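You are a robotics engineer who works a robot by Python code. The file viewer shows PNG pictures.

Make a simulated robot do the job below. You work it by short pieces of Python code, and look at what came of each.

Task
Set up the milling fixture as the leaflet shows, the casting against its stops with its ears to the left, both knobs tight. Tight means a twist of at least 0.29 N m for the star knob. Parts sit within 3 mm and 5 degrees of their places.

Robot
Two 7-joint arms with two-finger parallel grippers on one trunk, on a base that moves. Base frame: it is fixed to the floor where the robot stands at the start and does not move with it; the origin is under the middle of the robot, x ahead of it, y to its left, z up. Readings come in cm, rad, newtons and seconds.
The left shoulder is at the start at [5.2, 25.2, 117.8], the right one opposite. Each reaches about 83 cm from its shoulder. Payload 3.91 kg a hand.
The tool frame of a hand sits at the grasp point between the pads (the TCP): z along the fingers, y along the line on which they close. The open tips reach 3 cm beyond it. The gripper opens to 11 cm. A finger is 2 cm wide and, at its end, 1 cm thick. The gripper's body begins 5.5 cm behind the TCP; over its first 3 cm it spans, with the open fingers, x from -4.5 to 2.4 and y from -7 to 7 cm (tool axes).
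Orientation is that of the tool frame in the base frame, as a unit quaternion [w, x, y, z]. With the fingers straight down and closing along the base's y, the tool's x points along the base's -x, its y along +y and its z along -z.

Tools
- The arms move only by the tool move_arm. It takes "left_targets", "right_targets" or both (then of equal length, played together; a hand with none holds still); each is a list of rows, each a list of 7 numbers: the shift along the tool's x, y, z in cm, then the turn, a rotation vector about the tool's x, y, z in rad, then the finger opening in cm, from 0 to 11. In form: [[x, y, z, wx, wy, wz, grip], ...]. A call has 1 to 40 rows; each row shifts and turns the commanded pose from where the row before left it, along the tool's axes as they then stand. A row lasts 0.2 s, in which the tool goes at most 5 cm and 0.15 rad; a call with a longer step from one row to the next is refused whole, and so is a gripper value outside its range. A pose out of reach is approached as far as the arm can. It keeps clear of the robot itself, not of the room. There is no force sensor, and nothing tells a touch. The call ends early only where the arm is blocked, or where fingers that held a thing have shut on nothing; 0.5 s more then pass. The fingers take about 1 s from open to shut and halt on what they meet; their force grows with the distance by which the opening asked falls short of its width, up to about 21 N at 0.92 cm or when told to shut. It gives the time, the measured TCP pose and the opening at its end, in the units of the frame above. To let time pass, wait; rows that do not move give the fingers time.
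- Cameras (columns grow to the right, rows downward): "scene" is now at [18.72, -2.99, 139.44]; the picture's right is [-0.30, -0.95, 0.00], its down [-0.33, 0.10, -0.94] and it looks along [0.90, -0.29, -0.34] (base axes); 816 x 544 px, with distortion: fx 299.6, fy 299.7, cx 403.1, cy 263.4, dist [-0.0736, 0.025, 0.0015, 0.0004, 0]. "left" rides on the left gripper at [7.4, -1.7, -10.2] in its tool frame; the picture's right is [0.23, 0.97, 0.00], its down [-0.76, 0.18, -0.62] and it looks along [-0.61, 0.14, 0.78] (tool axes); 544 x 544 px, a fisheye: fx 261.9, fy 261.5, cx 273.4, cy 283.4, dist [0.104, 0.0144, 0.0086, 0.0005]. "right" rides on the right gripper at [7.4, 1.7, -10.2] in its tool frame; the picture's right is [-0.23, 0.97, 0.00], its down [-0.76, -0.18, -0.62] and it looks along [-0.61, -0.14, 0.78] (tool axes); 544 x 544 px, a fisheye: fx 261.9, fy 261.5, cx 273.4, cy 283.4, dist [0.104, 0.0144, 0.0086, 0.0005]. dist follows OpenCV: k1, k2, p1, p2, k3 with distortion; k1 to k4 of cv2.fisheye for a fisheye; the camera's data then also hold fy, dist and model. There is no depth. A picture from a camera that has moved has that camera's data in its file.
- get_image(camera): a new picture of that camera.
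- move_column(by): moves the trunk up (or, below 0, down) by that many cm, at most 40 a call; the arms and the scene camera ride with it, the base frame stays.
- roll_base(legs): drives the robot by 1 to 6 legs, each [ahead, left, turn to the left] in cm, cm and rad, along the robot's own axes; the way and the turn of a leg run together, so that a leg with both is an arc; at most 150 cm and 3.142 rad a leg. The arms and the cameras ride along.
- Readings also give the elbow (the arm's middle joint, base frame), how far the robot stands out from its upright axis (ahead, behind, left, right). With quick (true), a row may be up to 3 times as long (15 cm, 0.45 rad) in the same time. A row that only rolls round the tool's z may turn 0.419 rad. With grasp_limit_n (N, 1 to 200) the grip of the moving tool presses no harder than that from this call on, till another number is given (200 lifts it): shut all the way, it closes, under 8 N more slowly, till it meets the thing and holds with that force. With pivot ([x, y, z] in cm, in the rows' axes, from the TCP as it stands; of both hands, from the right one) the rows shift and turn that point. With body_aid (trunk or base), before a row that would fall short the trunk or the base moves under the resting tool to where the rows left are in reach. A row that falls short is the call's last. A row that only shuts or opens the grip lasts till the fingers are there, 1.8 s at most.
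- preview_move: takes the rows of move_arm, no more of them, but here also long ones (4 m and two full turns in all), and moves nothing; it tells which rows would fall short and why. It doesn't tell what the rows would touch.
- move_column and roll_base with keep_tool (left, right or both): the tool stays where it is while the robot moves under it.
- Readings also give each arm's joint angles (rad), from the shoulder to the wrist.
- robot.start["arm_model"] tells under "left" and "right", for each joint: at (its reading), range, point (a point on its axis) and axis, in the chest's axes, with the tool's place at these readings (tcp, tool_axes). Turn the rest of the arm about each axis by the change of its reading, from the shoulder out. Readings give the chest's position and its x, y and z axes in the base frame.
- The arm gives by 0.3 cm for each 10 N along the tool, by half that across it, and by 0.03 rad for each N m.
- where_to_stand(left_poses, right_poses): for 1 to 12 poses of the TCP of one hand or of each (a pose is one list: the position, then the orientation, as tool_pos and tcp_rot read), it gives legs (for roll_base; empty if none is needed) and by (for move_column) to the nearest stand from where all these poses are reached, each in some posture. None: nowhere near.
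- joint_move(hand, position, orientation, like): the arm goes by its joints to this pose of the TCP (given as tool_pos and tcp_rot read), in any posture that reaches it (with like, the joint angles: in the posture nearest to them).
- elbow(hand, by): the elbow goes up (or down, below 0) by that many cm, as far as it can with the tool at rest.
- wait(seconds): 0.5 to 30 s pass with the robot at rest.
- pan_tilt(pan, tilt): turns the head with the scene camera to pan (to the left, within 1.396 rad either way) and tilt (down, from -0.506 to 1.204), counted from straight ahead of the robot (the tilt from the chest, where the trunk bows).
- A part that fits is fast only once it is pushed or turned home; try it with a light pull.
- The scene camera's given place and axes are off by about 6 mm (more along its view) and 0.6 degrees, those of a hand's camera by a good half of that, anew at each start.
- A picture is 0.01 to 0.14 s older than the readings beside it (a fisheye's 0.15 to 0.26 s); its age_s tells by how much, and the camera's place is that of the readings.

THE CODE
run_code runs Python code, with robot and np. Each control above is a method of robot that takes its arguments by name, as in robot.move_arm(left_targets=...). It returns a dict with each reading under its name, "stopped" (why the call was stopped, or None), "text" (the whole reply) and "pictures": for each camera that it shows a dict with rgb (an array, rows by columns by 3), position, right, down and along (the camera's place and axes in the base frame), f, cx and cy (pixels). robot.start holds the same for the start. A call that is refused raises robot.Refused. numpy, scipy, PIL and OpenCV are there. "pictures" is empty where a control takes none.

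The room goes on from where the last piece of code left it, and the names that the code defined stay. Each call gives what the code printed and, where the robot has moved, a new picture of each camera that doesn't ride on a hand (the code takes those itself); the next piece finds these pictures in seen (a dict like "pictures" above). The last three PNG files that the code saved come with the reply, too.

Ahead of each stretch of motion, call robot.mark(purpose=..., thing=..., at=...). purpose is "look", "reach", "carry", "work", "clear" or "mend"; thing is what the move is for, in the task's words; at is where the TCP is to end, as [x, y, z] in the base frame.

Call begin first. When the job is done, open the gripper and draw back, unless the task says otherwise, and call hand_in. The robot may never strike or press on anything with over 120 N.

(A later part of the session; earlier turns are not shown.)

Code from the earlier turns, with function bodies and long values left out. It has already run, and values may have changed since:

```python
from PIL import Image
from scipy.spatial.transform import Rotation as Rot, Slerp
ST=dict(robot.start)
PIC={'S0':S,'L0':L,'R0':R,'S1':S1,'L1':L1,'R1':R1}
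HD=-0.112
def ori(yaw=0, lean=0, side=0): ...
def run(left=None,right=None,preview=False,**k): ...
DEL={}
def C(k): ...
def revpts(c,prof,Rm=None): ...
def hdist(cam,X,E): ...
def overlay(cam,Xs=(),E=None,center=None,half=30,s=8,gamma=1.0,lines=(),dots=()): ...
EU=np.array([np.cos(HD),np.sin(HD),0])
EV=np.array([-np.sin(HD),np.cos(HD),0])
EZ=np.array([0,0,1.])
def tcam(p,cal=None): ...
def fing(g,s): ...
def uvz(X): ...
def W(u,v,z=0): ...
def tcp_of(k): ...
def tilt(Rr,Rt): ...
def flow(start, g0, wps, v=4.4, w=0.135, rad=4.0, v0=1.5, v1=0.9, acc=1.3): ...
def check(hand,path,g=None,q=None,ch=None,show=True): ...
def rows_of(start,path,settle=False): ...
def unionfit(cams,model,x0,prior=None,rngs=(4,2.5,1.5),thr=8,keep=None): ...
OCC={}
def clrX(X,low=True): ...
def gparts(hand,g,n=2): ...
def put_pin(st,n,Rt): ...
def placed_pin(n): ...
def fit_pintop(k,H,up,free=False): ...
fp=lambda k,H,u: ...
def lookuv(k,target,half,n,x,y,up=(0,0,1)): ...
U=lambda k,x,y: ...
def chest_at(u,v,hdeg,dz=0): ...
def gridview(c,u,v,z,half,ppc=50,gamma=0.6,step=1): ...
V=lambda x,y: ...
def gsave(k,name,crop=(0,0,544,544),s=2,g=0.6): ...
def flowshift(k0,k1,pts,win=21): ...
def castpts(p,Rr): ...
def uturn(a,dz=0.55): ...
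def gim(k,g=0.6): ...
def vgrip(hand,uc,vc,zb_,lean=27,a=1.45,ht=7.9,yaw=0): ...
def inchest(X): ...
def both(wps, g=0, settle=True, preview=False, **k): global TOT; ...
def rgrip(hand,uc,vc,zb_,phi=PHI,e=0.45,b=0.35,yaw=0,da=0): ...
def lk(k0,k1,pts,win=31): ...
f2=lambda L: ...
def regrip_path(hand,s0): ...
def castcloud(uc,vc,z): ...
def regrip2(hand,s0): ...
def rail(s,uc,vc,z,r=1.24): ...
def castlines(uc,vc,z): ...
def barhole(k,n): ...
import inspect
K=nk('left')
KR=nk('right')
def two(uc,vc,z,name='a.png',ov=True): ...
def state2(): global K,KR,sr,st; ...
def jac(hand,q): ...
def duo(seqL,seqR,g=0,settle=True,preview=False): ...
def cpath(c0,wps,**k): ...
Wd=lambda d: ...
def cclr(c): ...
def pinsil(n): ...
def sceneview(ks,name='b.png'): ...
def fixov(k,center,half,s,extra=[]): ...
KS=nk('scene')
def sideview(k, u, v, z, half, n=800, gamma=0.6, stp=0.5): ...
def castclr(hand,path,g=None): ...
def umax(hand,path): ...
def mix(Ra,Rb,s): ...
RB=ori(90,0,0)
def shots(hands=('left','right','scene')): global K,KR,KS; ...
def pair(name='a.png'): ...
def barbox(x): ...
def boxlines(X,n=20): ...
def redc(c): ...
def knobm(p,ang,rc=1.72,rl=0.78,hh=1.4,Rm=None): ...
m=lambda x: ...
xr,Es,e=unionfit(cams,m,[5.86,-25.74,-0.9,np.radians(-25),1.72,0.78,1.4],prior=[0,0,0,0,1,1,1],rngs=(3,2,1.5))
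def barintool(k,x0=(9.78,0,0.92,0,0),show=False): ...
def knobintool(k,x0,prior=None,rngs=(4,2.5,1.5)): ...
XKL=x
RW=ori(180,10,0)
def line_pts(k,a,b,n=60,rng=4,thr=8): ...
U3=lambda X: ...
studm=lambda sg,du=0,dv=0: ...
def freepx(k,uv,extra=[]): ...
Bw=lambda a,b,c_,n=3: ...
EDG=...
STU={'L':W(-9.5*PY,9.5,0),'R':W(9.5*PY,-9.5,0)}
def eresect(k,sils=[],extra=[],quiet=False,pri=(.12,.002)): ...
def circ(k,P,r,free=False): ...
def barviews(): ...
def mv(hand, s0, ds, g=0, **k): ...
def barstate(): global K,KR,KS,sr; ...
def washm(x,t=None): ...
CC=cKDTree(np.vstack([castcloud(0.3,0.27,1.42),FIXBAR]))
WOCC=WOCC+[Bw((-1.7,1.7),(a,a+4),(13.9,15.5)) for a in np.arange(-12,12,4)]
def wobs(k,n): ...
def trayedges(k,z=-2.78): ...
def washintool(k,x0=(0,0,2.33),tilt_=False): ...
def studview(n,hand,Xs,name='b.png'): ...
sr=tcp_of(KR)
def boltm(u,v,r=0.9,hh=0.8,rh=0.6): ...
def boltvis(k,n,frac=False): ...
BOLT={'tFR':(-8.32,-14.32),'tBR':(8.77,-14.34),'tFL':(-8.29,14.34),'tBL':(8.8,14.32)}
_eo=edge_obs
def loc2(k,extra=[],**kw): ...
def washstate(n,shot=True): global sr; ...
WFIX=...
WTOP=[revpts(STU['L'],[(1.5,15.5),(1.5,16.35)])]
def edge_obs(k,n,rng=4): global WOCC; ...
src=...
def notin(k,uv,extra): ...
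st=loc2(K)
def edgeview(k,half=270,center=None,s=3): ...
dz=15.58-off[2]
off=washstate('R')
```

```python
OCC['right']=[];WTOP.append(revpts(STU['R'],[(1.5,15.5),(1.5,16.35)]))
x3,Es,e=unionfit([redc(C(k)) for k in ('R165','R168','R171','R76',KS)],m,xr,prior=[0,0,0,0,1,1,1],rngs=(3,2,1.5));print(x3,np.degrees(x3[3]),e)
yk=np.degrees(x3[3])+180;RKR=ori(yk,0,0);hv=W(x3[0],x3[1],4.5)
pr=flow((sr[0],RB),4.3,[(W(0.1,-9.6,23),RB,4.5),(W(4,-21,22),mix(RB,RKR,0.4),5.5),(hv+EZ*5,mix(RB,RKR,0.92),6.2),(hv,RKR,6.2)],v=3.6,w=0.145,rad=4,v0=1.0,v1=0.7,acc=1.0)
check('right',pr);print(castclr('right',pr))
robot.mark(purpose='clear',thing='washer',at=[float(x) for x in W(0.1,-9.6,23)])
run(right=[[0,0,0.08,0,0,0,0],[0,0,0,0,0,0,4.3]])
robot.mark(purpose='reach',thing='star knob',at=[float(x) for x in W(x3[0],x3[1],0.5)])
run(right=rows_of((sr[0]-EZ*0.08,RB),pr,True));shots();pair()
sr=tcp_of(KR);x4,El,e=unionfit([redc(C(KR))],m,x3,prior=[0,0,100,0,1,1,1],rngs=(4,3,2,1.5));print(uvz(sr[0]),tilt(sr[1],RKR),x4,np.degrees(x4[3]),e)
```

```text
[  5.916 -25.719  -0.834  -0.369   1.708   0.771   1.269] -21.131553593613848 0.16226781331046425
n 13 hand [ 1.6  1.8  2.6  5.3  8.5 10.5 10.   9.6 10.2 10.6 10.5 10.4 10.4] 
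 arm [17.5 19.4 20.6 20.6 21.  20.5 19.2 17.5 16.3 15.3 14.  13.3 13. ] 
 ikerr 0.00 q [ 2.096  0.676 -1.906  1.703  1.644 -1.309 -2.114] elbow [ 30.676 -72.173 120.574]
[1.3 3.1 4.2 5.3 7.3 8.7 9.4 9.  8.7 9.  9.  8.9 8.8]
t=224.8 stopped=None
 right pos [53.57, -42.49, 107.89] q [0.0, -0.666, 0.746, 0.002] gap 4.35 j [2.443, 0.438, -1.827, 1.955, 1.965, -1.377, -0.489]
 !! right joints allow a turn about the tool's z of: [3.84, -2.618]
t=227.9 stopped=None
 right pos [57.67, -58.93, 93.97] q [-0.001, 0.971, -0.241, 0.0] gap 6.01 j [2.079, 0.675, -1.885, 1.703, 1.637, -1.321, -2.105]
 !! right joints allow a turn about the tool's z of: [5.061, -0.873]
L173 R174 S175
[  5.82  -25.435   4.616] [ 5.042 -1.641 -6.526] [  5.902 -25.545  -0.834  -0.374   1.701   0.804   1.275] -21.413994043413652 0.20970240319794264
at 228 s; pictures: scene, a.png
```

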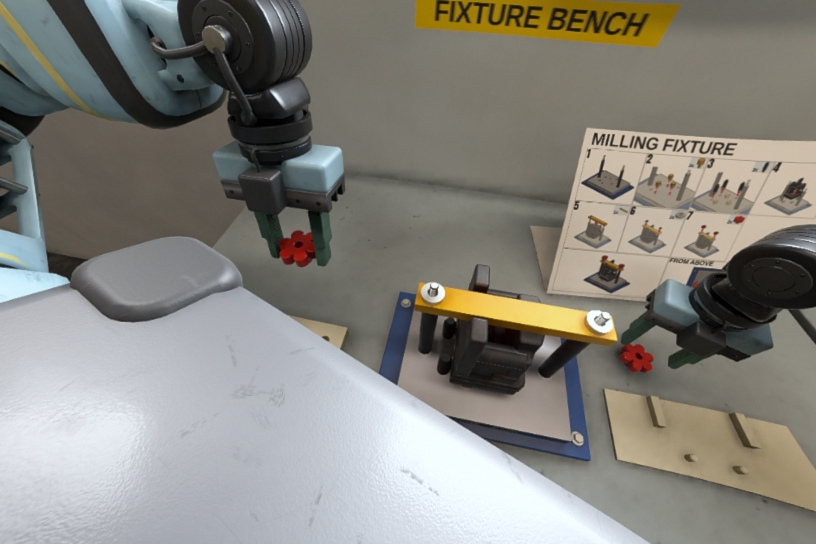

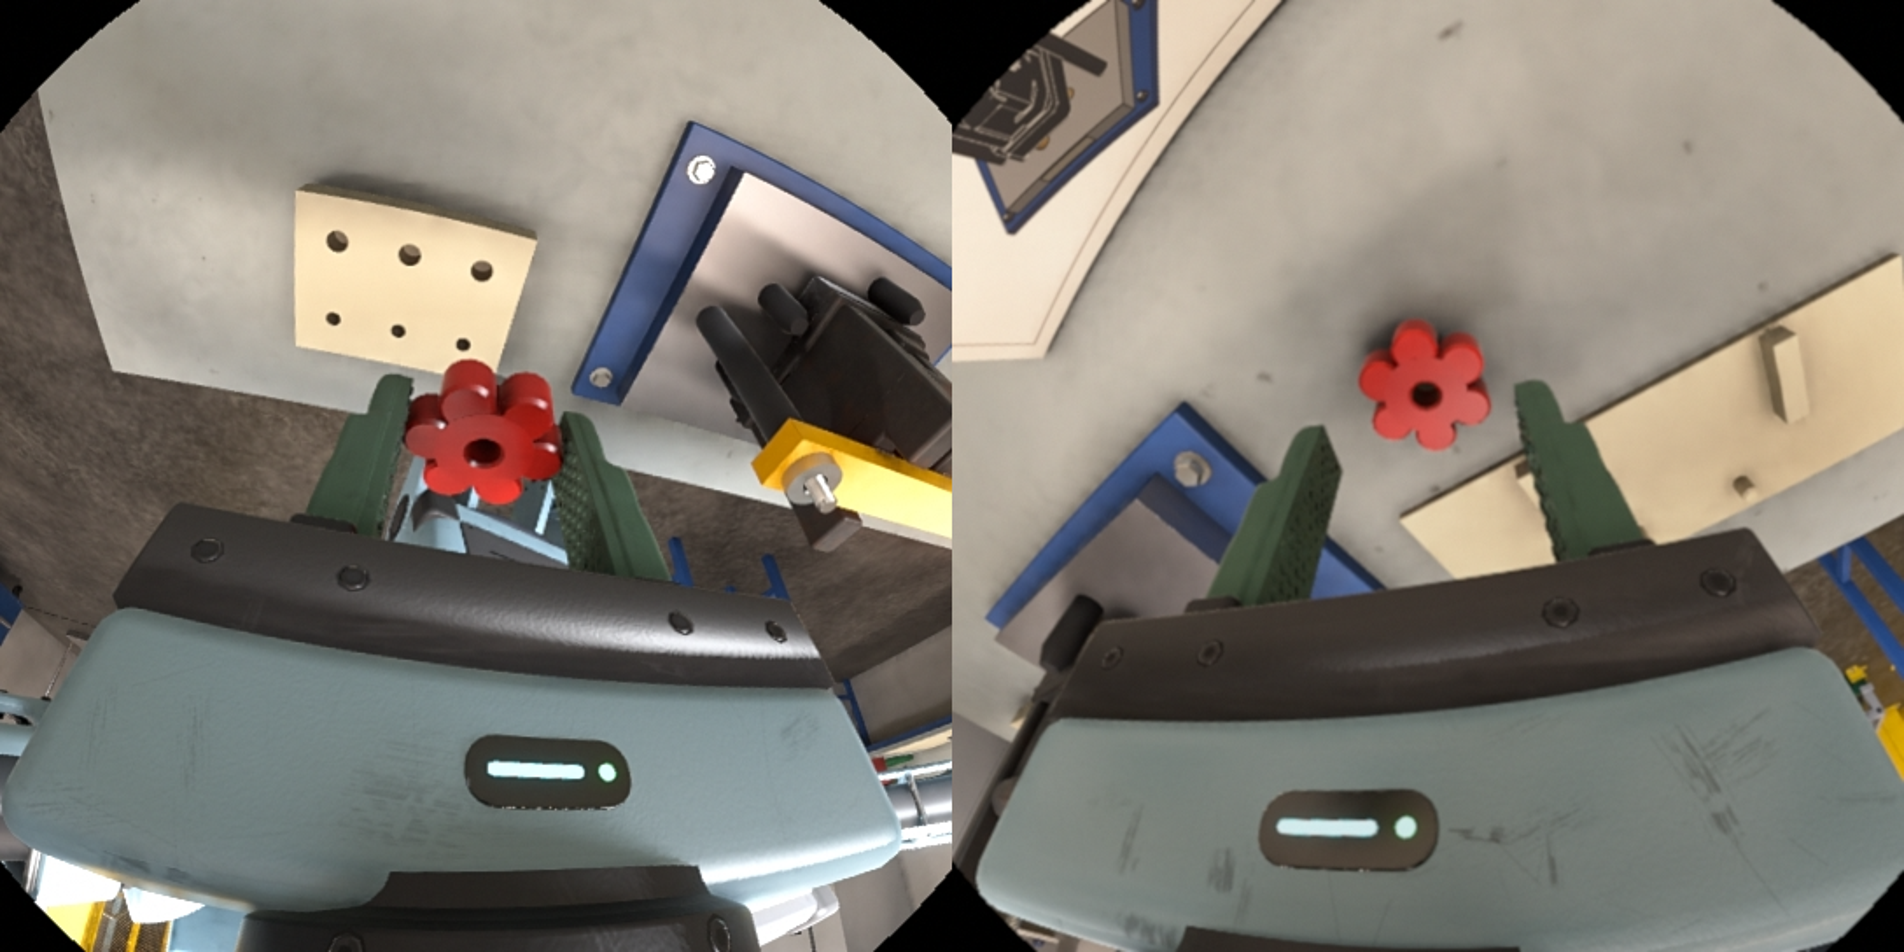

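```python
mv('right',sr,[(0.06,-0.1,-4.1*s) for s in (0.25,0.58,0.86,1)],g=6.0)
shots(('right','scene'));sr=tcp_of(KR);print(uvz(sr[0]),tilt(sr[1],RKR))
x,e,im=knobintool(KR,[0,0,1.3,0,0,0],prior=[0,0,0,0,300,300]);print(x,e)
x4,El,e=unionfit([redc(C(KR))],m,x3,prior=[0,0,100,0,1,1,1],rngs=(4,3,2,1.5));print(x4,e,sr[1].inv().apply(W(*x4[:3])-sr[0]))
tc=tcam(PIC[KR]);tc['rgb']=PIC[KR]['rgb'];g=ST['right_finger_gap']
Image.fromarray(np.hstack([im,overlay(tc,[],lines=[fing(g,1),fing(g,-1)],center=(272,260),half=90,s=4,gamma=0.7)])).save('a.png')
```

```text
t=229.3 stopped=None
 right pos [57.34, -59.12, 89.75] q [-0.001, 0.97, -0.242, -0.001] gap 6.01 j [2.016, 0.661, -1.927, 1.674, 1.588, -1.244, -2.105]
 !! right joints allow a turn about the tool's z of: [5.061, -0.873]
L173 R176 S177
[  5.635 -25.698   0.524] [ 5.833  0.838 -6.898]
[ 0.076 -0.097  1.219 -0.015 -0.001  0.039] 0.24041094017368114
[  5.753 -25.589  -0.834  -0.373   1.708   0.817   1.243] 0.2616470772625217 [ 0.075 -0.137  1.358]
at 229 s; pictures: scene, a.png
```

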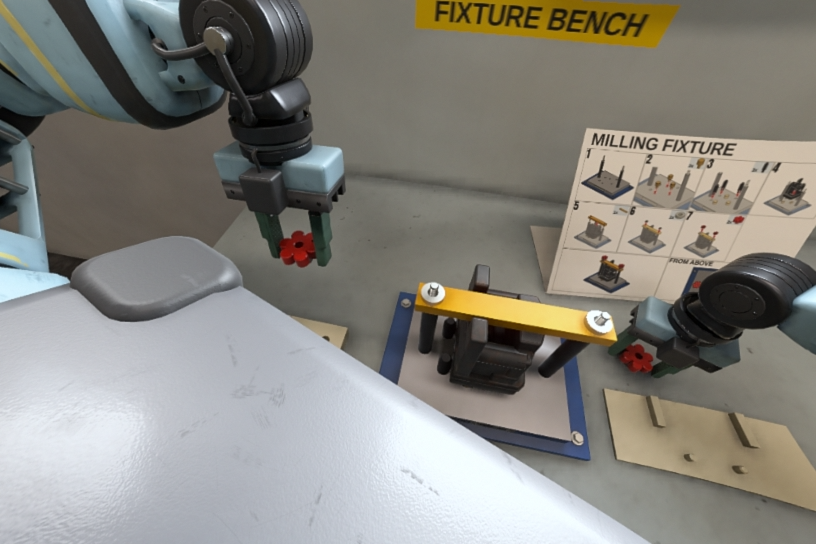

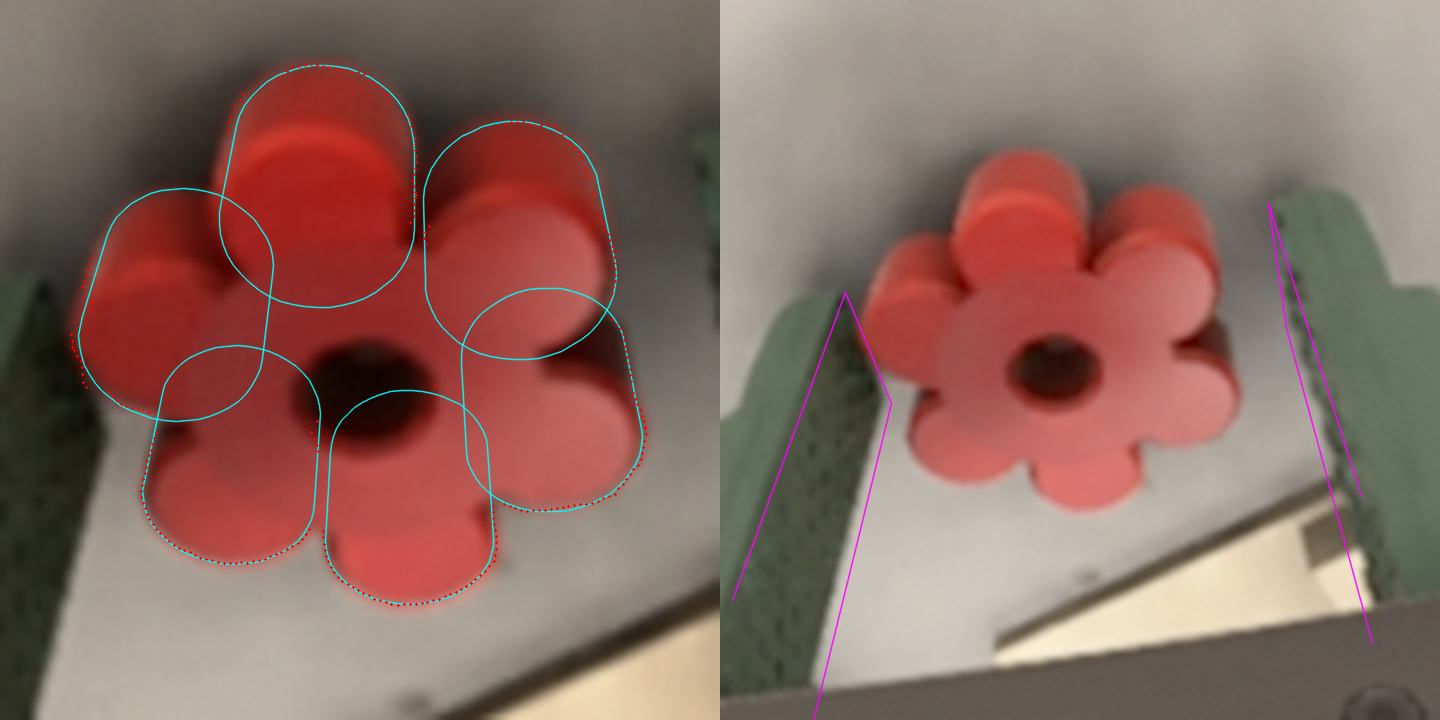

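```python
KRo=KR
run(right=[[0.03,-0.05,0,0,0,0,5.4],[0,0,0,0,0,0,0]]);shots(('right',));sr=tcp_of(KR);print(uvz(sr[0]))
def knobm2(p,ang,Rm,sh):
    rc,rt,rb,hh,sl,rcb=sh;out=[]
    for i in range(6):
        a=ang+i*np.pi/3;d=np.array([np.cos(a),np.sin(a),0])
        top=revpts(d*rc,[(rt,-0.12),(rt-0.09,0)]);top[:,2]-=sl*(top@d-1.4)
        out.append(np.vstack([top,revpts(d*rcb,[(rb,-hh)])])@Rm.T+p)
    return out
RX=Rot.from_euler('x',np.pi)
def tred(k): tc=tcam(PIC[k]);tc['rgb']=redc(PIC[k])['rgb'];return tc
cams=[redc(C(k)) for k in ('R165','R171','R76','S172')]
DEL['R174']=np.r_[W(*x3[:3])-W(5.902,-25.545,-0.834),0,0,0];DEL['R176']=np.r_[W(*x3[:3])-W(*x4[:3]),0,0,0]
mm=lambda x:knobm2(W(*x[:3]),HD+x[3],np.eye(3),x[4:])
xs,Es,e=unionfit(cams+[redc(C('R174')),redc(C('R176'))],mm,[*x3[:4],1.71,0.8,0.75,1.35,0.05,1.7],prior=[0,0,0,0,1,1,1,1,10,1],rngs=(3,2,1.5));print(xs,e);KSH=xs[4:]
def knobintool(k,x0,prior=(0,0,0,0,100,100),rngs=(4,2.5,1.5)):
    tc=tred(k);mk=lambda x:knobm2(x[:3],x[3],(Rot.from_rotvec([x[4],x[5],0])*RX).as_matrix(),KSH)
    x,Es,e=unionfit([tc],mk,x0,prior=prior,rngs=rngs);t2=tcam(PIC[k]);t2['rgb']=PIC[k]['rgb']
    Rm=(Rot.from_rotvec([x[4],x[5],0])*RX).as_matrix()
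    return x,e,overlay(t2,mk(x)+[revpts(x[:3],[(0.57,0)],Rm)],Es[0],half=60,s=6)
ims=[]
for k,x0 in ((KRo,[0,0,1.3,0,0,0]),(KR,[0,0,1.3,0,0,0]),('L118',XKL),('L121',XKL),('L173',XKL)):
    x,e,im=knobintool(k,x0);print(k,x,e);ims.append(im)
    if k==KR: XKR=x
Image.fromarray(np.hstack([ims[1],ims[4]])).save('a.png')
```

```text
t=230.6 stopped=None
 right pos [57.56, -59.16, 89.66] q [-0.001, 0.971, -0.24, -0.001] gap 4.44 j [2.011, 0.656, -1.923, 1.665, 1.587, -1.246, -2.112]
 !! right joints allow a turn about the tool's z of: [5.061, -0.873]
L173 R178 S177
[  5.917 -25.8     0.23 ]
[  5.913 -25.716  -0.733  -0.371   1.728   0.786   0.779   1.459   0.079   1.687] 0.2537448208300077
R176 [ 0.138 -0.154  1.161  0.021 -0.036 -0.001] 0.2504782866158095
R178 [ 0.027 -0.03   1.041  0.017 -0.025 -0.002] 0.23962112466166685
L118 [-0.301  0.01   1.213  1.561  0.011  0.161] 0.28493358493432197
L121 [-0.141  0.02   1.088  1.557  0.006  0.161] 0.2547821721731225
L173 [-0.078  0.003  0.952  1.563  0.013  0.182] 0.2567105957271565
at 231 s; pictures: scene, a.png
```

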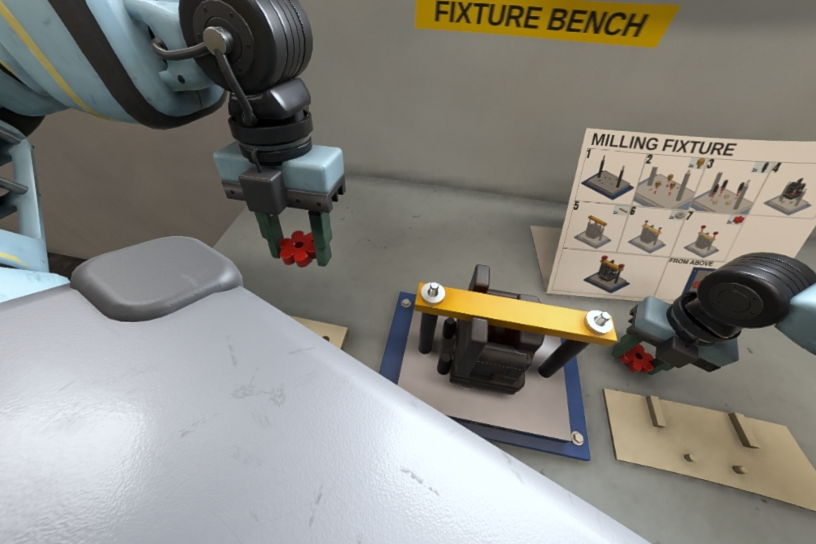

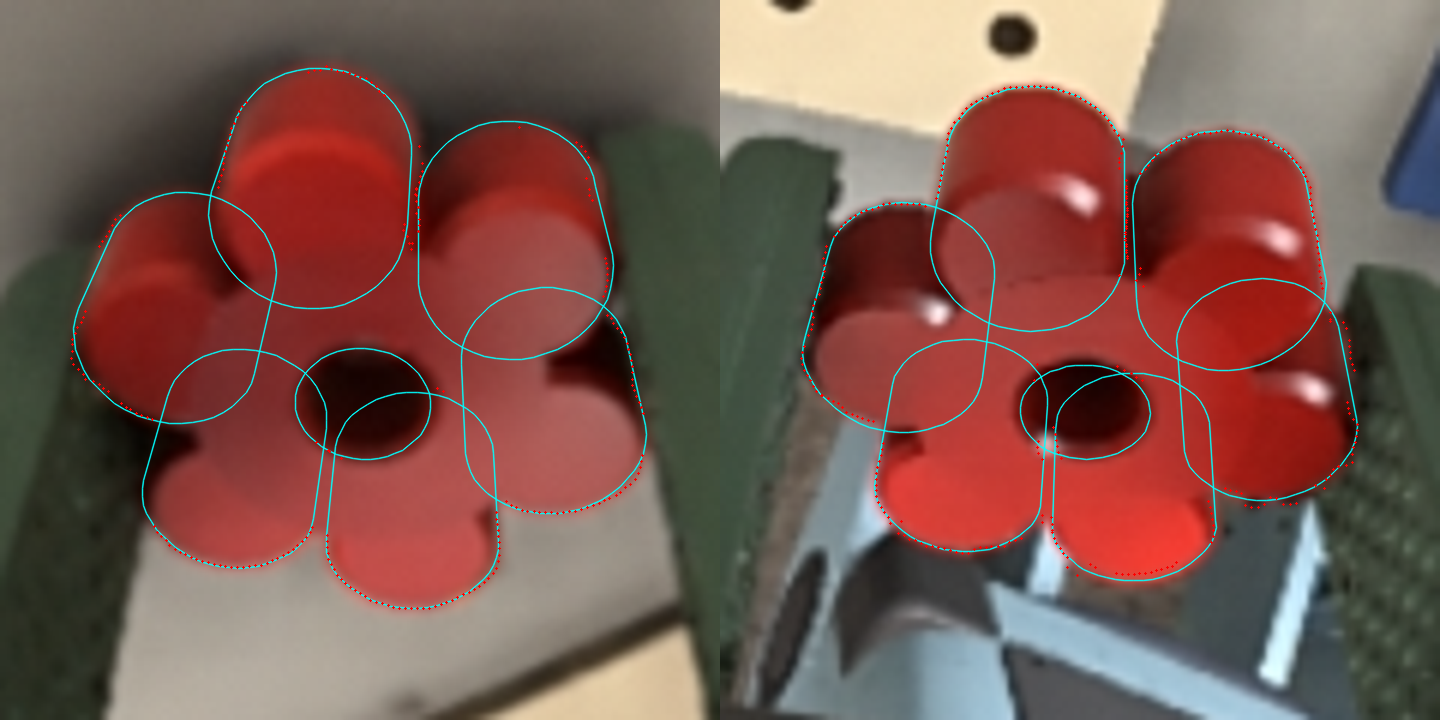

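```python
KT={'right':np.array([0.0,0.02,1.07]),'left':np.array([-0.15,-0.01,1.1])};KA={'right':np.array([0,0,1.0]),'left':np.array([0.174,0,0.985])};KH=2.65
OCC['right']=[revpts(KT['right'],[(2.6,0),(2.6,1.5),(1.2,2.65)])]
YAW={'right':224.0};RS=ori(YAW['right'],0,0)
s0=(W(5.9,-25.74,0.33),sr[1]);hov=STU['R']+EZ*(18.6+KH)-RS.apply(KT['right'])
pr=flow(s0,0,[(s0[0]+EZ*4,s0[1],0),(W(4.5,-21,21),mix(RKR,RS,0.6),0),(hov+EZ*2.2-EV*3.5+EU*1.2,mix(RKR,RS,0.95),0),(hov,RS,0)],v=3.4,w=0.145,rad=6,v0=0.8,v1=0.6,acc=0.9)
check('right',pr,4.5);KC=revpts(KT['right'],[(2.5,0),(2.5,1.5),(1.1,2.65),(0.5,2.65)])
print(np.round([clrX(Rr.apply(KC)+p) for p,Rr,g in pr],1),np.round([CC.query(Rr.apply(KC)+p)[0].min() for p,Rr,g in pr],1))
r=run(right=rows_of(s0,pr,True),preview=True)
def knobstate(hand,n,shot=True,ang=None):
    global sr,st
    if shot: shots()
    k=KR if hand=='right' else K;s=loc2(k)
    if hand=='right': sr=s
    else: st=s
    c=s[1].apply(KT[hand]+KA[hand]*KH)+s[0];ax=s[1].apply(KA[hand])
    x,e,im=knobintool(k,XK[hand])
    yaw=np.degrees(np.arctan2(*(-s[1].apply([1,0,0]))[[1,0]])-HD)
    print('tcp',uvz(s[0]),'yaw %.1f'%yaw,'axis tilt',np.round([ax@EU*1e3,ax@EV*1e3],1),'\n knob bottom - stud',uvz(c)-uvz(STU[n]),'in tool',x,round(e,2))
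    loc2(KS,extra=[s[1].apply(Y)+s[0] for Y in gparts(hand,4.6)+OCC[hand]]+[Bw((-12,-5),(-3,20),(-3,0))],quiet=True)
    Rm=(s[1]*Rot.from_rotvec([0,np.arcsin(KA[hand][0]),0])*RX).as_matrix();top=s[1].apply(KT[hand])+s[0]
    studview(n,hand,knobm2(top,XK[hand][3],Rm,KSH)+[revpts(top,[(1.0,-KH)],Rm),revpts(STU[n],[(1.4,15.52),(1.4,16.32)])]);return uvz(c)-uvz(STU[n])
XK={'right':np.array([0,0,1.07,0.017,0,0]),'left':np.array([-0.14,0,1.09,1.56,0,0.175])}
if 'every row' in r['text']:
    robot.mark(purpose='carry',thing='star knob',at=[float(x) for x in STU['R']+EZ*21.2])
    run(right=rows_of(s0,pr,True));off=knobstate('right','R');pair()
```

```text
n 14 hand [10.4 10.4  9.9  8.9  8.3  7.7  8.2  7.6  5.9  3.7  3.   2.4  2.2  2.2] 
 arm [12.2 12.5 12.9 13.9 14.9 16.3 18.1 19.7 20.9 21.5 21.2 20.2 19.4 19. ] 
 ikerr 0.00 q [ 2.337  0.46  -1.61   1.921  1.933 -1.577 -2.795] elbow [ 34.641 -66.853 129.401]
[13.8 13.8 13.4 12.7 11.8 10.9  9.9  8.9  6.9  4.7  3.2  1.7  0.9  0.7] [18.6 17.5 15.6 13.2 11.   9.5  8.5  7.2  6.2  5.2  4.7  4.1  3.4  3.1]
16 rows: every row is in reach
t=233.9 stopped=None
 right pos [53.65, -42.51, 111.71] q [0.0, 0.947, 0.321, 0.002] gap 4.47 j [2.349, 0.459, -1.613, 1.92, 1.937, -1.573, -2.794]
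 !! right joints allow a turn about the tool's z of: [6.109, -0.175]
L179 R180 S181
['tBR'] R180 del [-0.13  -0.123  0.13 ] [ 0.532 -2.774  2.172] {'pB': (69, 0.7), 'pR': (47, 0.8), 'bB': (58, 0.8), 'bR': (48, 0.5), 'yF': (58, 1.3), 'yB': (89, 1.3), 's0': (47, 1.5)}
tcp [-0.089 -9.626 22.351] yaw -136.0 axis tilt [8.9 2.8] 
 knob bottom - stud [-0.03  -0.13  18.631] in tool [-0.035  0.033  1.09  -0.019  0.03   0.001] 0.24
[]
at 234 s; pictures: scene, b.png, a.png
```

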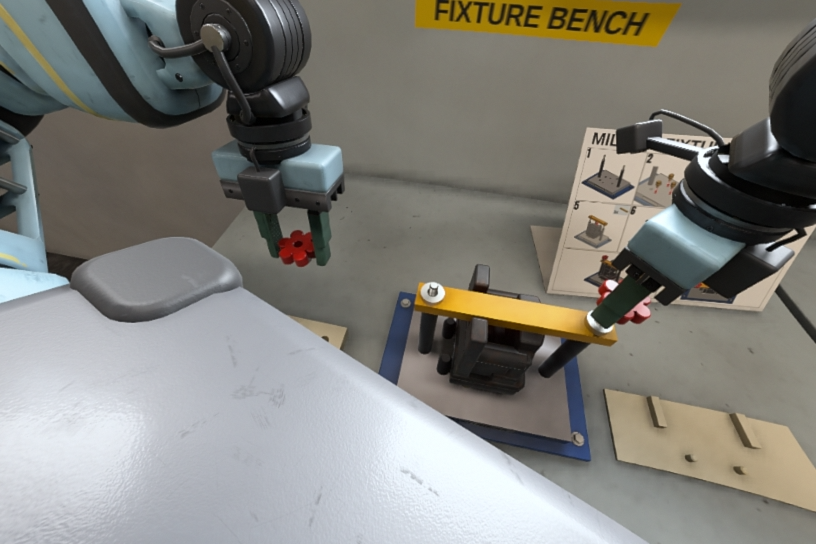

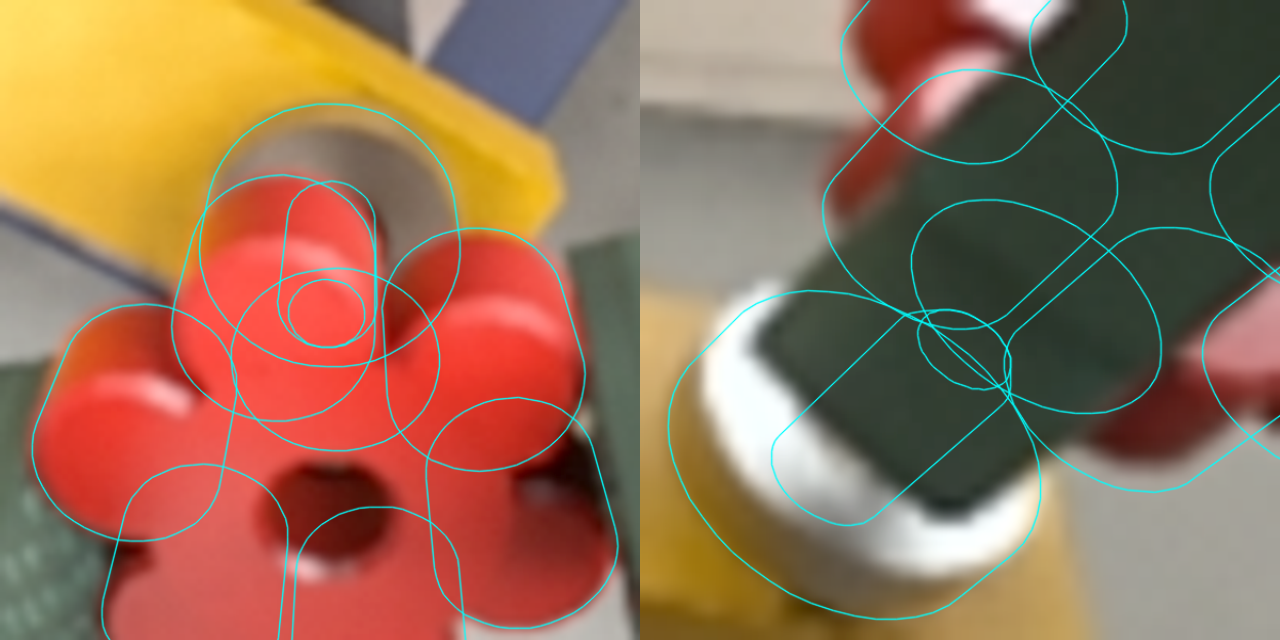

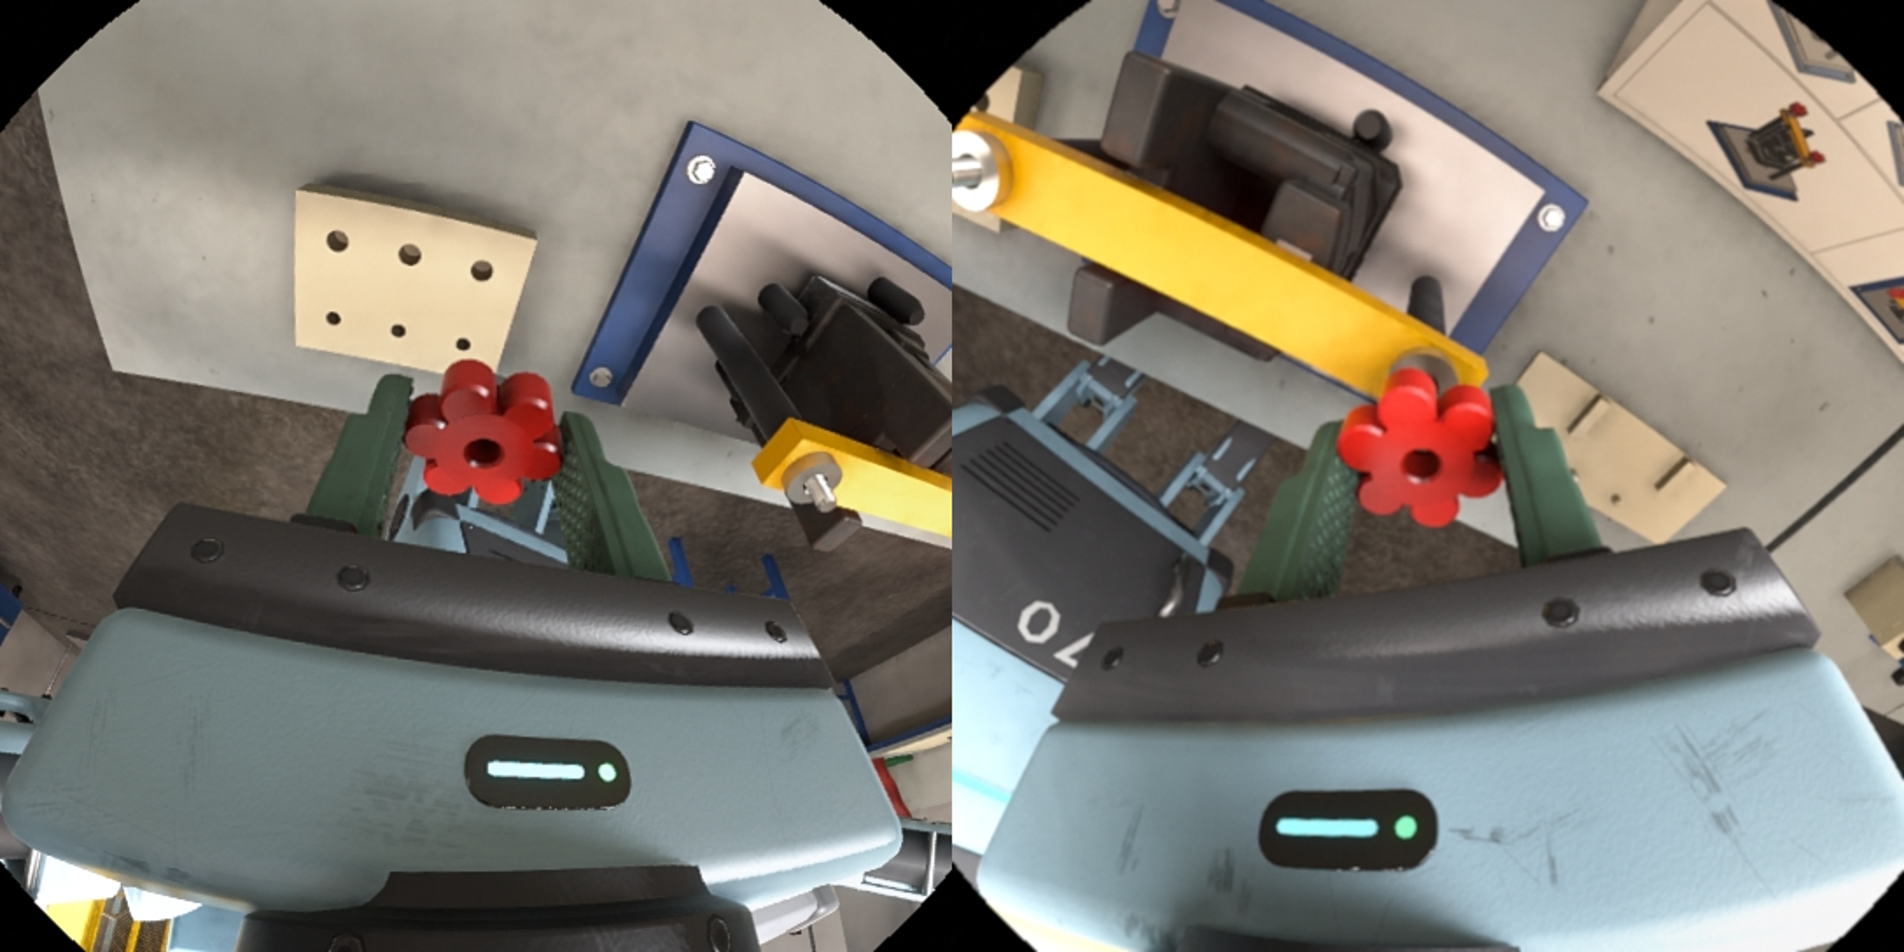

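```python
Image.fromarray(np.hstack([gridview(C(KR),6.5,-1.8,3.8,2.5,ppc=150,gamma=0.5)])).save('c.png')
d=[(0.02,0.06,-0.35),(0.02,0.07,-0.65)]
Rc=Rot.from_rotvec(EV*0.005)*sr[1]
run(right=rows_of(sr,[(sr[0]+Wd(d[0]),Rc,0),(sr[0]+Wd(d[1]),Rc,0)],True));off=knobstate('right','R')
```

```text
t=234.8 stopped=None
 right pos [53.58, -42.48, 110.97] q [-0.001, 0.947, 0.321, -0.002] gap 4.47 j [2.337, 0.457, -1.62, 1.925, 1.93, -1.569, -2.789]
 !! right joints allow a turn about the tool's z of: [6.109, -0.175]
L182 R183 S184
['tBR'] R183 del [-0.077 -0.022  0.083] [ 0.821 -2.343 -0.686] {'pB': (65, 0.7), 'pR': (47, 0.8), 'bB': (55, 0.8), 'bR': (49, 0.6), 'yF': (59, 0.8), 'yB': (86, 1.0), 's0': (48, 1.6)}
tcp [-0.173 -9.545 21.698] yaw -136.1 axis tilt [-1.2  0.8] 
 knob bottom - stud [-0.151 -0.057 17.978] in tool [-0.041  0.022  1.102 -0.017  0.02   0.001] 0.32
[]
at 235 s; pictures: scene, c.png, b.png
```

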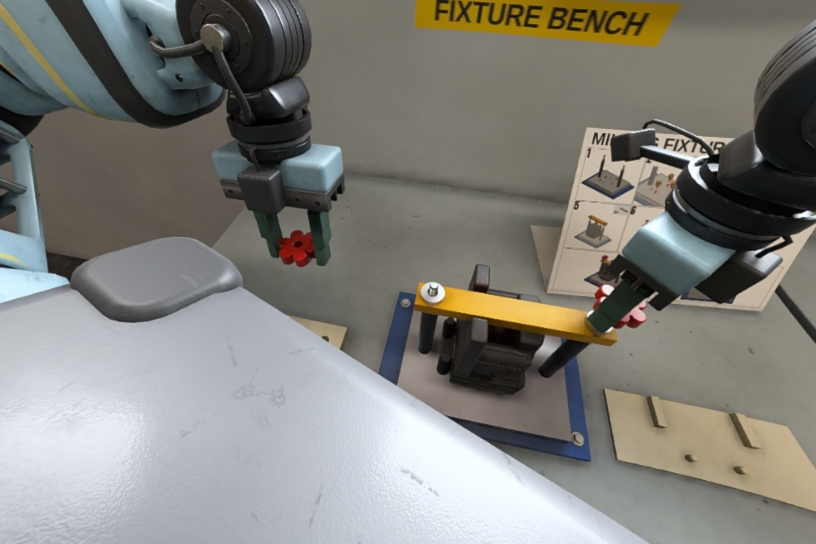

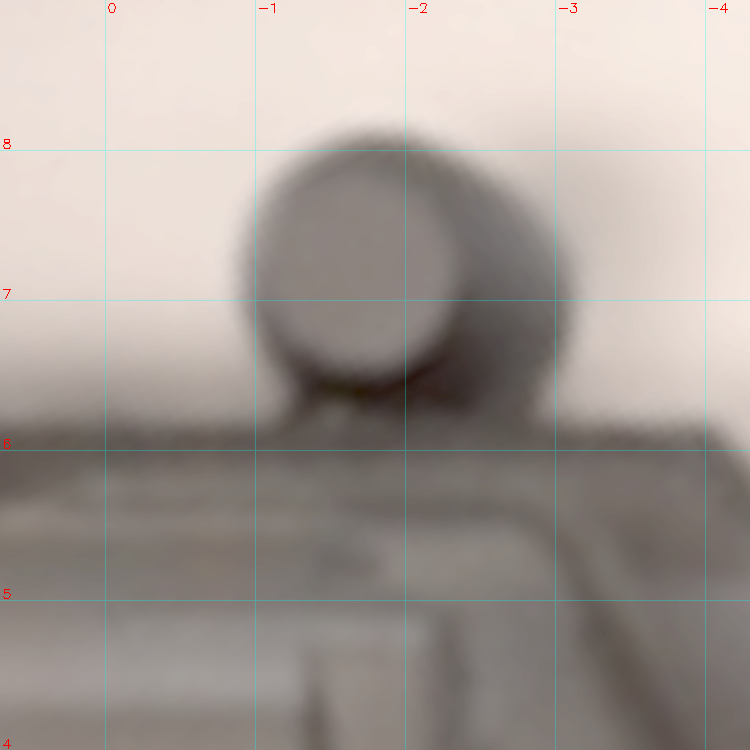

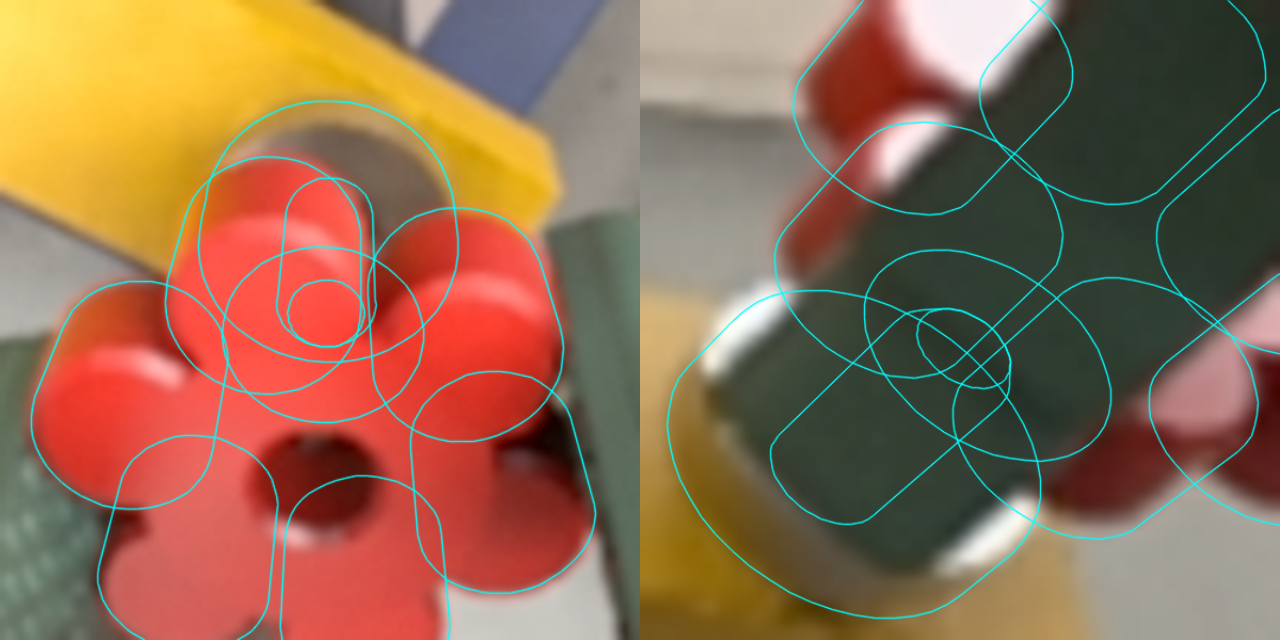

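```python
mv('right',sr,[(0.1,0.02,-0.03),(0.1,0.02,-0.25),(0.1,0.02,-0.45),(0.1,0.02,-0.6)]);off=knobstate('right','R')
```

```text
t=236.1 stopped=None
 right pos [53.59, -42.32, 110.54] q [-0.001, 0.947, 0.321, -0.002] gap 4.47 j [2.327, 0.456, -1.623, 1.93, 1.918, -1.562, -2.786]
 !! right joints allow a turn about the tool's z of: [6.109, -0.175]
L185 R186 S187
['tBR'] R186 del [-0.048 -0.023  0.097] [ 1.159 -3.108  0.221] {'pB': (64, 0.8), 'pR': (47, 0.9), 'bB': (55, 0.8), 'bR': (50, 0.5), 'yF': (58, 0.6), 'yB': (80, 1.1), 's0': (49, 1.7)}
tcp [-0.12  -9.484 21.179] yaw -136.1 axis tilt [0.6 1.1] 
 knob bottom - stud [-0.092  0.005 17.459] in tool [-0.03   0.04   1.097 -0.022  0.03  -0.003] 0.32
[]
at 236 s; pictures: scene, b.png
```

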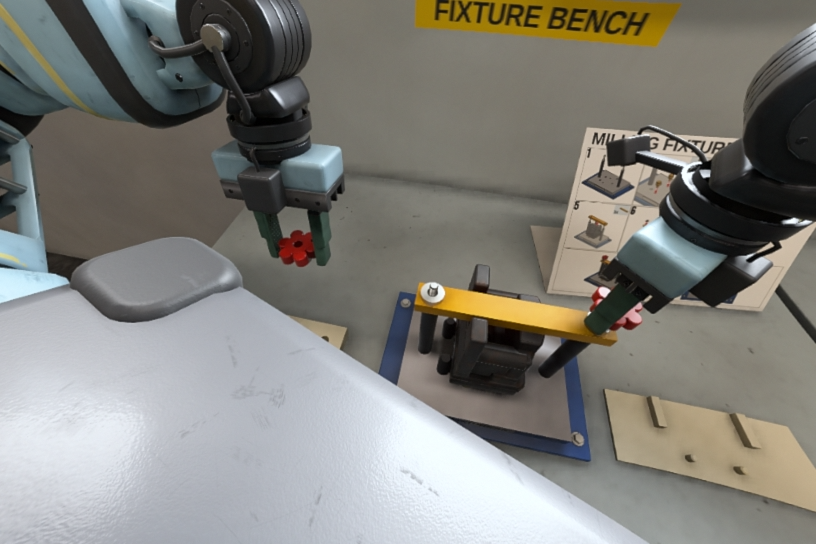

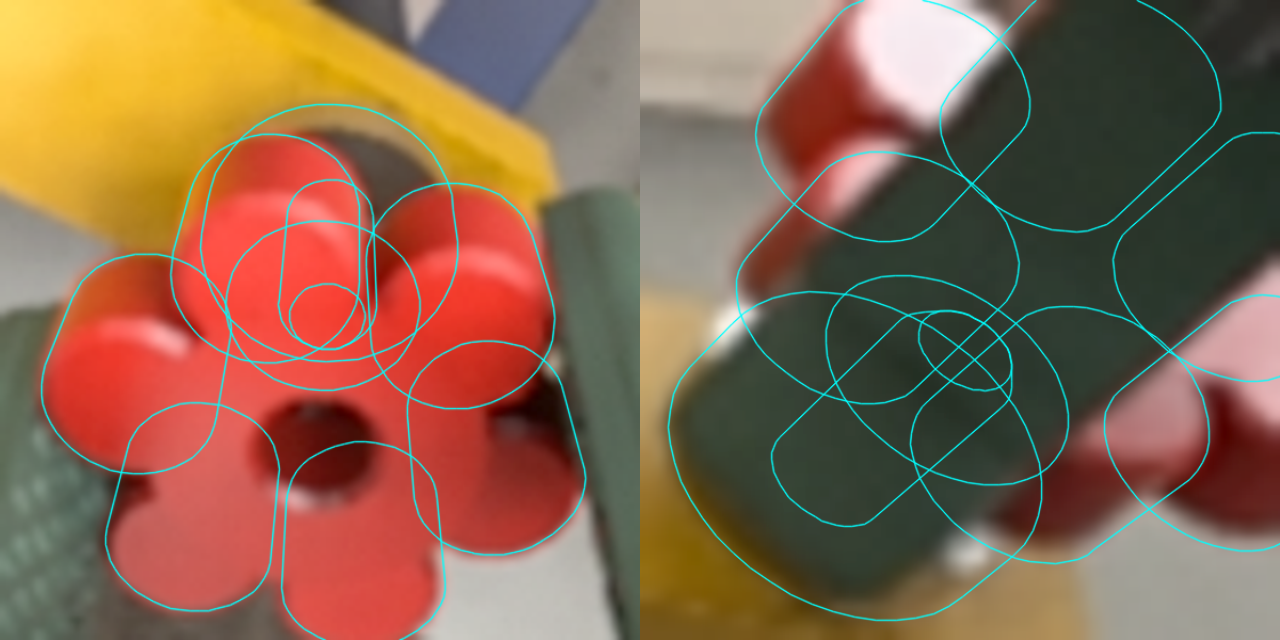

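```python
robot.mark(purpose='work',thing='star knob',at=[float(x) for x in STU['R']+EZ*20.05])
mv('right',sr,[(0.03,0,-0.12),(0.03,0,-0.25)]);off=knobstate('right','R')
```

```text
t=237.0 stopped=None
 right pos [53.51, -42.38, 110.16] q [-0.001, 0.947, 0.321, -0.002] gap 4.47 j [2.323, 0.456, -1.625, 1.932, 1.915, -1.559, -2.784]
 !! right joints allow a turn about the tool's z of: [6.109, -0.175]
L188 R189 S190
['tBR'] R189 del [-0.061 -0.116  0.044] [ 0.742 -2.364  2.036] {'pB': (64, 0.7), 'pR': (47, 1.2), 'bB': (54, 0.8), 'bR': (50, 0.6), 'yF': (58, 0.5), 'yB': (79, 1.1), 's0': (49, 1.9)}
tcp [-0.097 -9.434 20.968] yaw -136.1 axis tilt [-1.9 -0.3] 
 knob bottom - stud [-0.078  0.05  17.248] in tool [-0.028  0.026  1.095 -0.017  0.023 -0.003] 0.3
[]
at 237 s; pictures: scene, b.png
```

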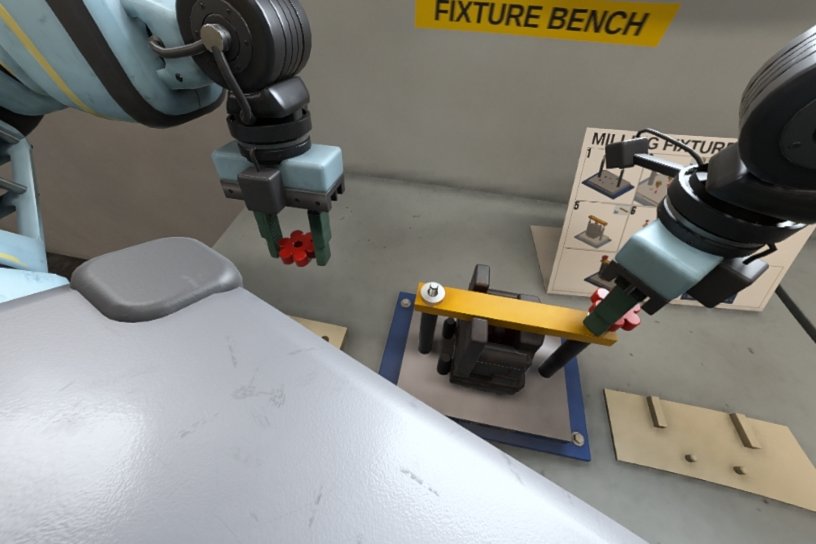

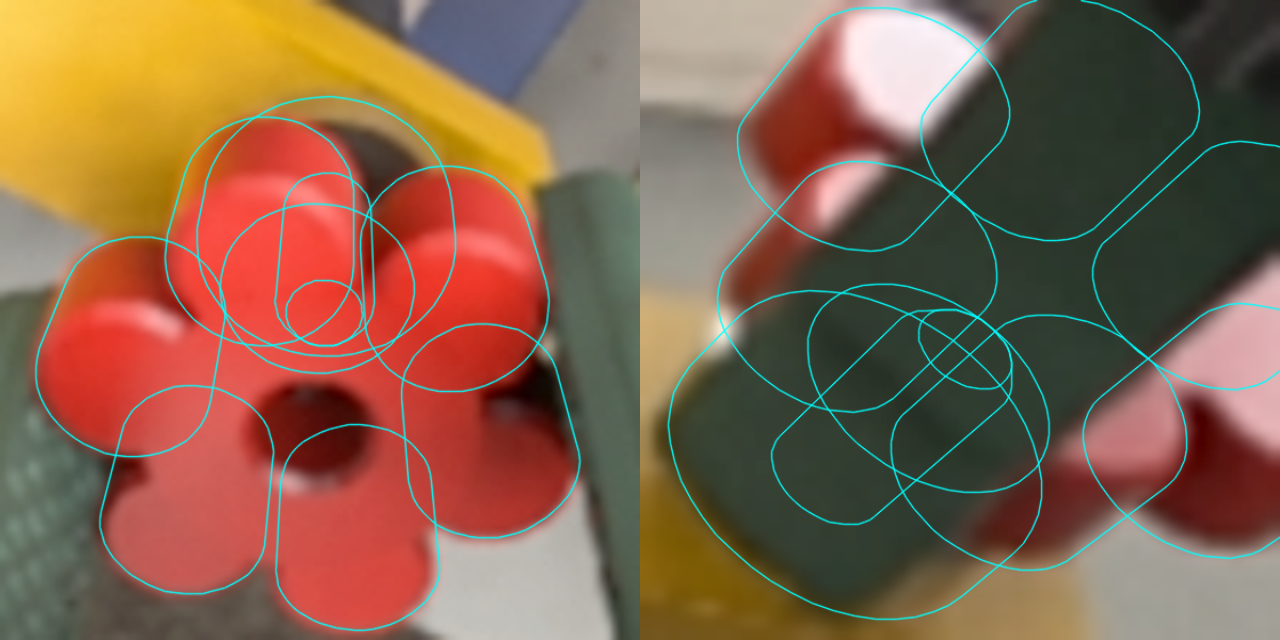

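```python
z0=off[2];mv('right',sr,[(0.02,-0.01,-0.15),(0.02,-0.02,-0.3)]);off=knobstate('right','R');print('moved',z0-off[2])
```

```text
t=237.9 stopped=None
 right pos [53.55, -42.39, 109.75] q [-0.002, 0.947, 0.321, -0.002] gap 4.46 j [2.314, 0.457, -1.628, 1.932, 1.908, -1.555, -2.786]
 !! right joints allow a turn about the tool's z of: [6.109, -0.175]
L191 R192 S193
['tBR'] R192 del [-0.168 -0.034  0.039] [-0.303 -2.644  0.437] {'pB': (64, 0.6), 'pR': (47, 1.0), 'bB': (54, 0.7), 'bR': (51, 0.5), 'yF': (57, 1.4), 'yB': (78, 1.2), 's0': (50, 1.8)}
tcp [-0.036 -9.483 20.669] yaw -136.1 axis tilt [-2.1  3.6] 
 knob bottom - stud [-0.018  0.016 16.949] in tool [-0.023  0.029  1.099 -0.016  0.026 -0.   ] 0.31
[] moved 0.298923621650232
at 238 s; pictures: scene, b.png
```

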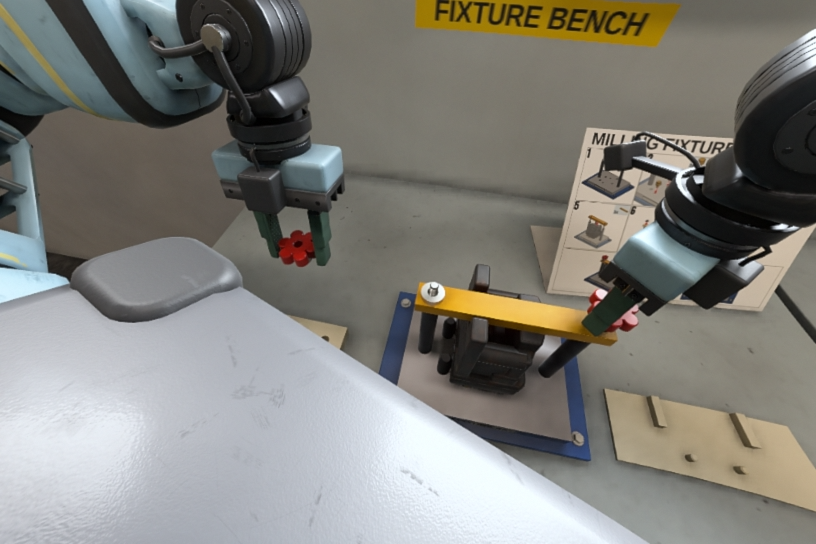

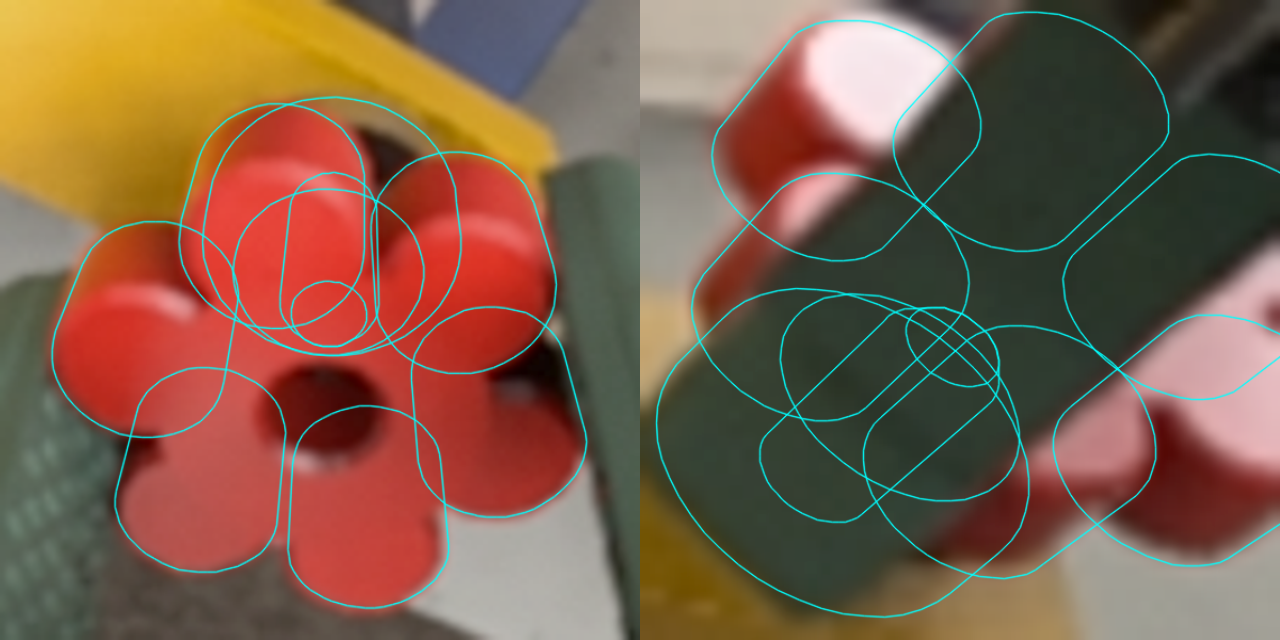

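```python
z0=off[2];mv('right',sr,[(0,0,-0.2),(0,0,-0.4)]);off=knobstate('right','R');print('moved',z0-off[2]);ZC=z0-0.4
```

```text
t=238.8 stopped=None
 right pos [53.55, -42.39, 109.75] q [-0.002, 0.947, 0.321, -0.001] gap 4.46 j [2.313, 0.457, -1.627, 1.932, 1.906, -1.555, -2.786]
 !! right joints allow a turn about the tool's z of: [6.283, -0.175]
L194 R195 S196
['tBR'] R195 del [-0.183 -0.025  0.027] [-0.861 -2.99   0.563] {'pB': (64, 0.6), 'pR': (47, 1.0), 'bB': (54, 0.8), 'bR': (51, 0.5), 'yF': (57, 1.7), 'yB': (78, 1.2), 's0': (50, 1.9)}
tcp [-0.054 -9.487 20.646] yaw -136.1 axis tilt [-0.5  3.6] 
 knob bottom - stud [-0.03   0.013 16.926] in tool [-0.017  0.03   1.09  -0.017  0.028 -0.001] 0.34
[] moved 0.02295514843449098
at 239 s; pictures: scene, b.png
```

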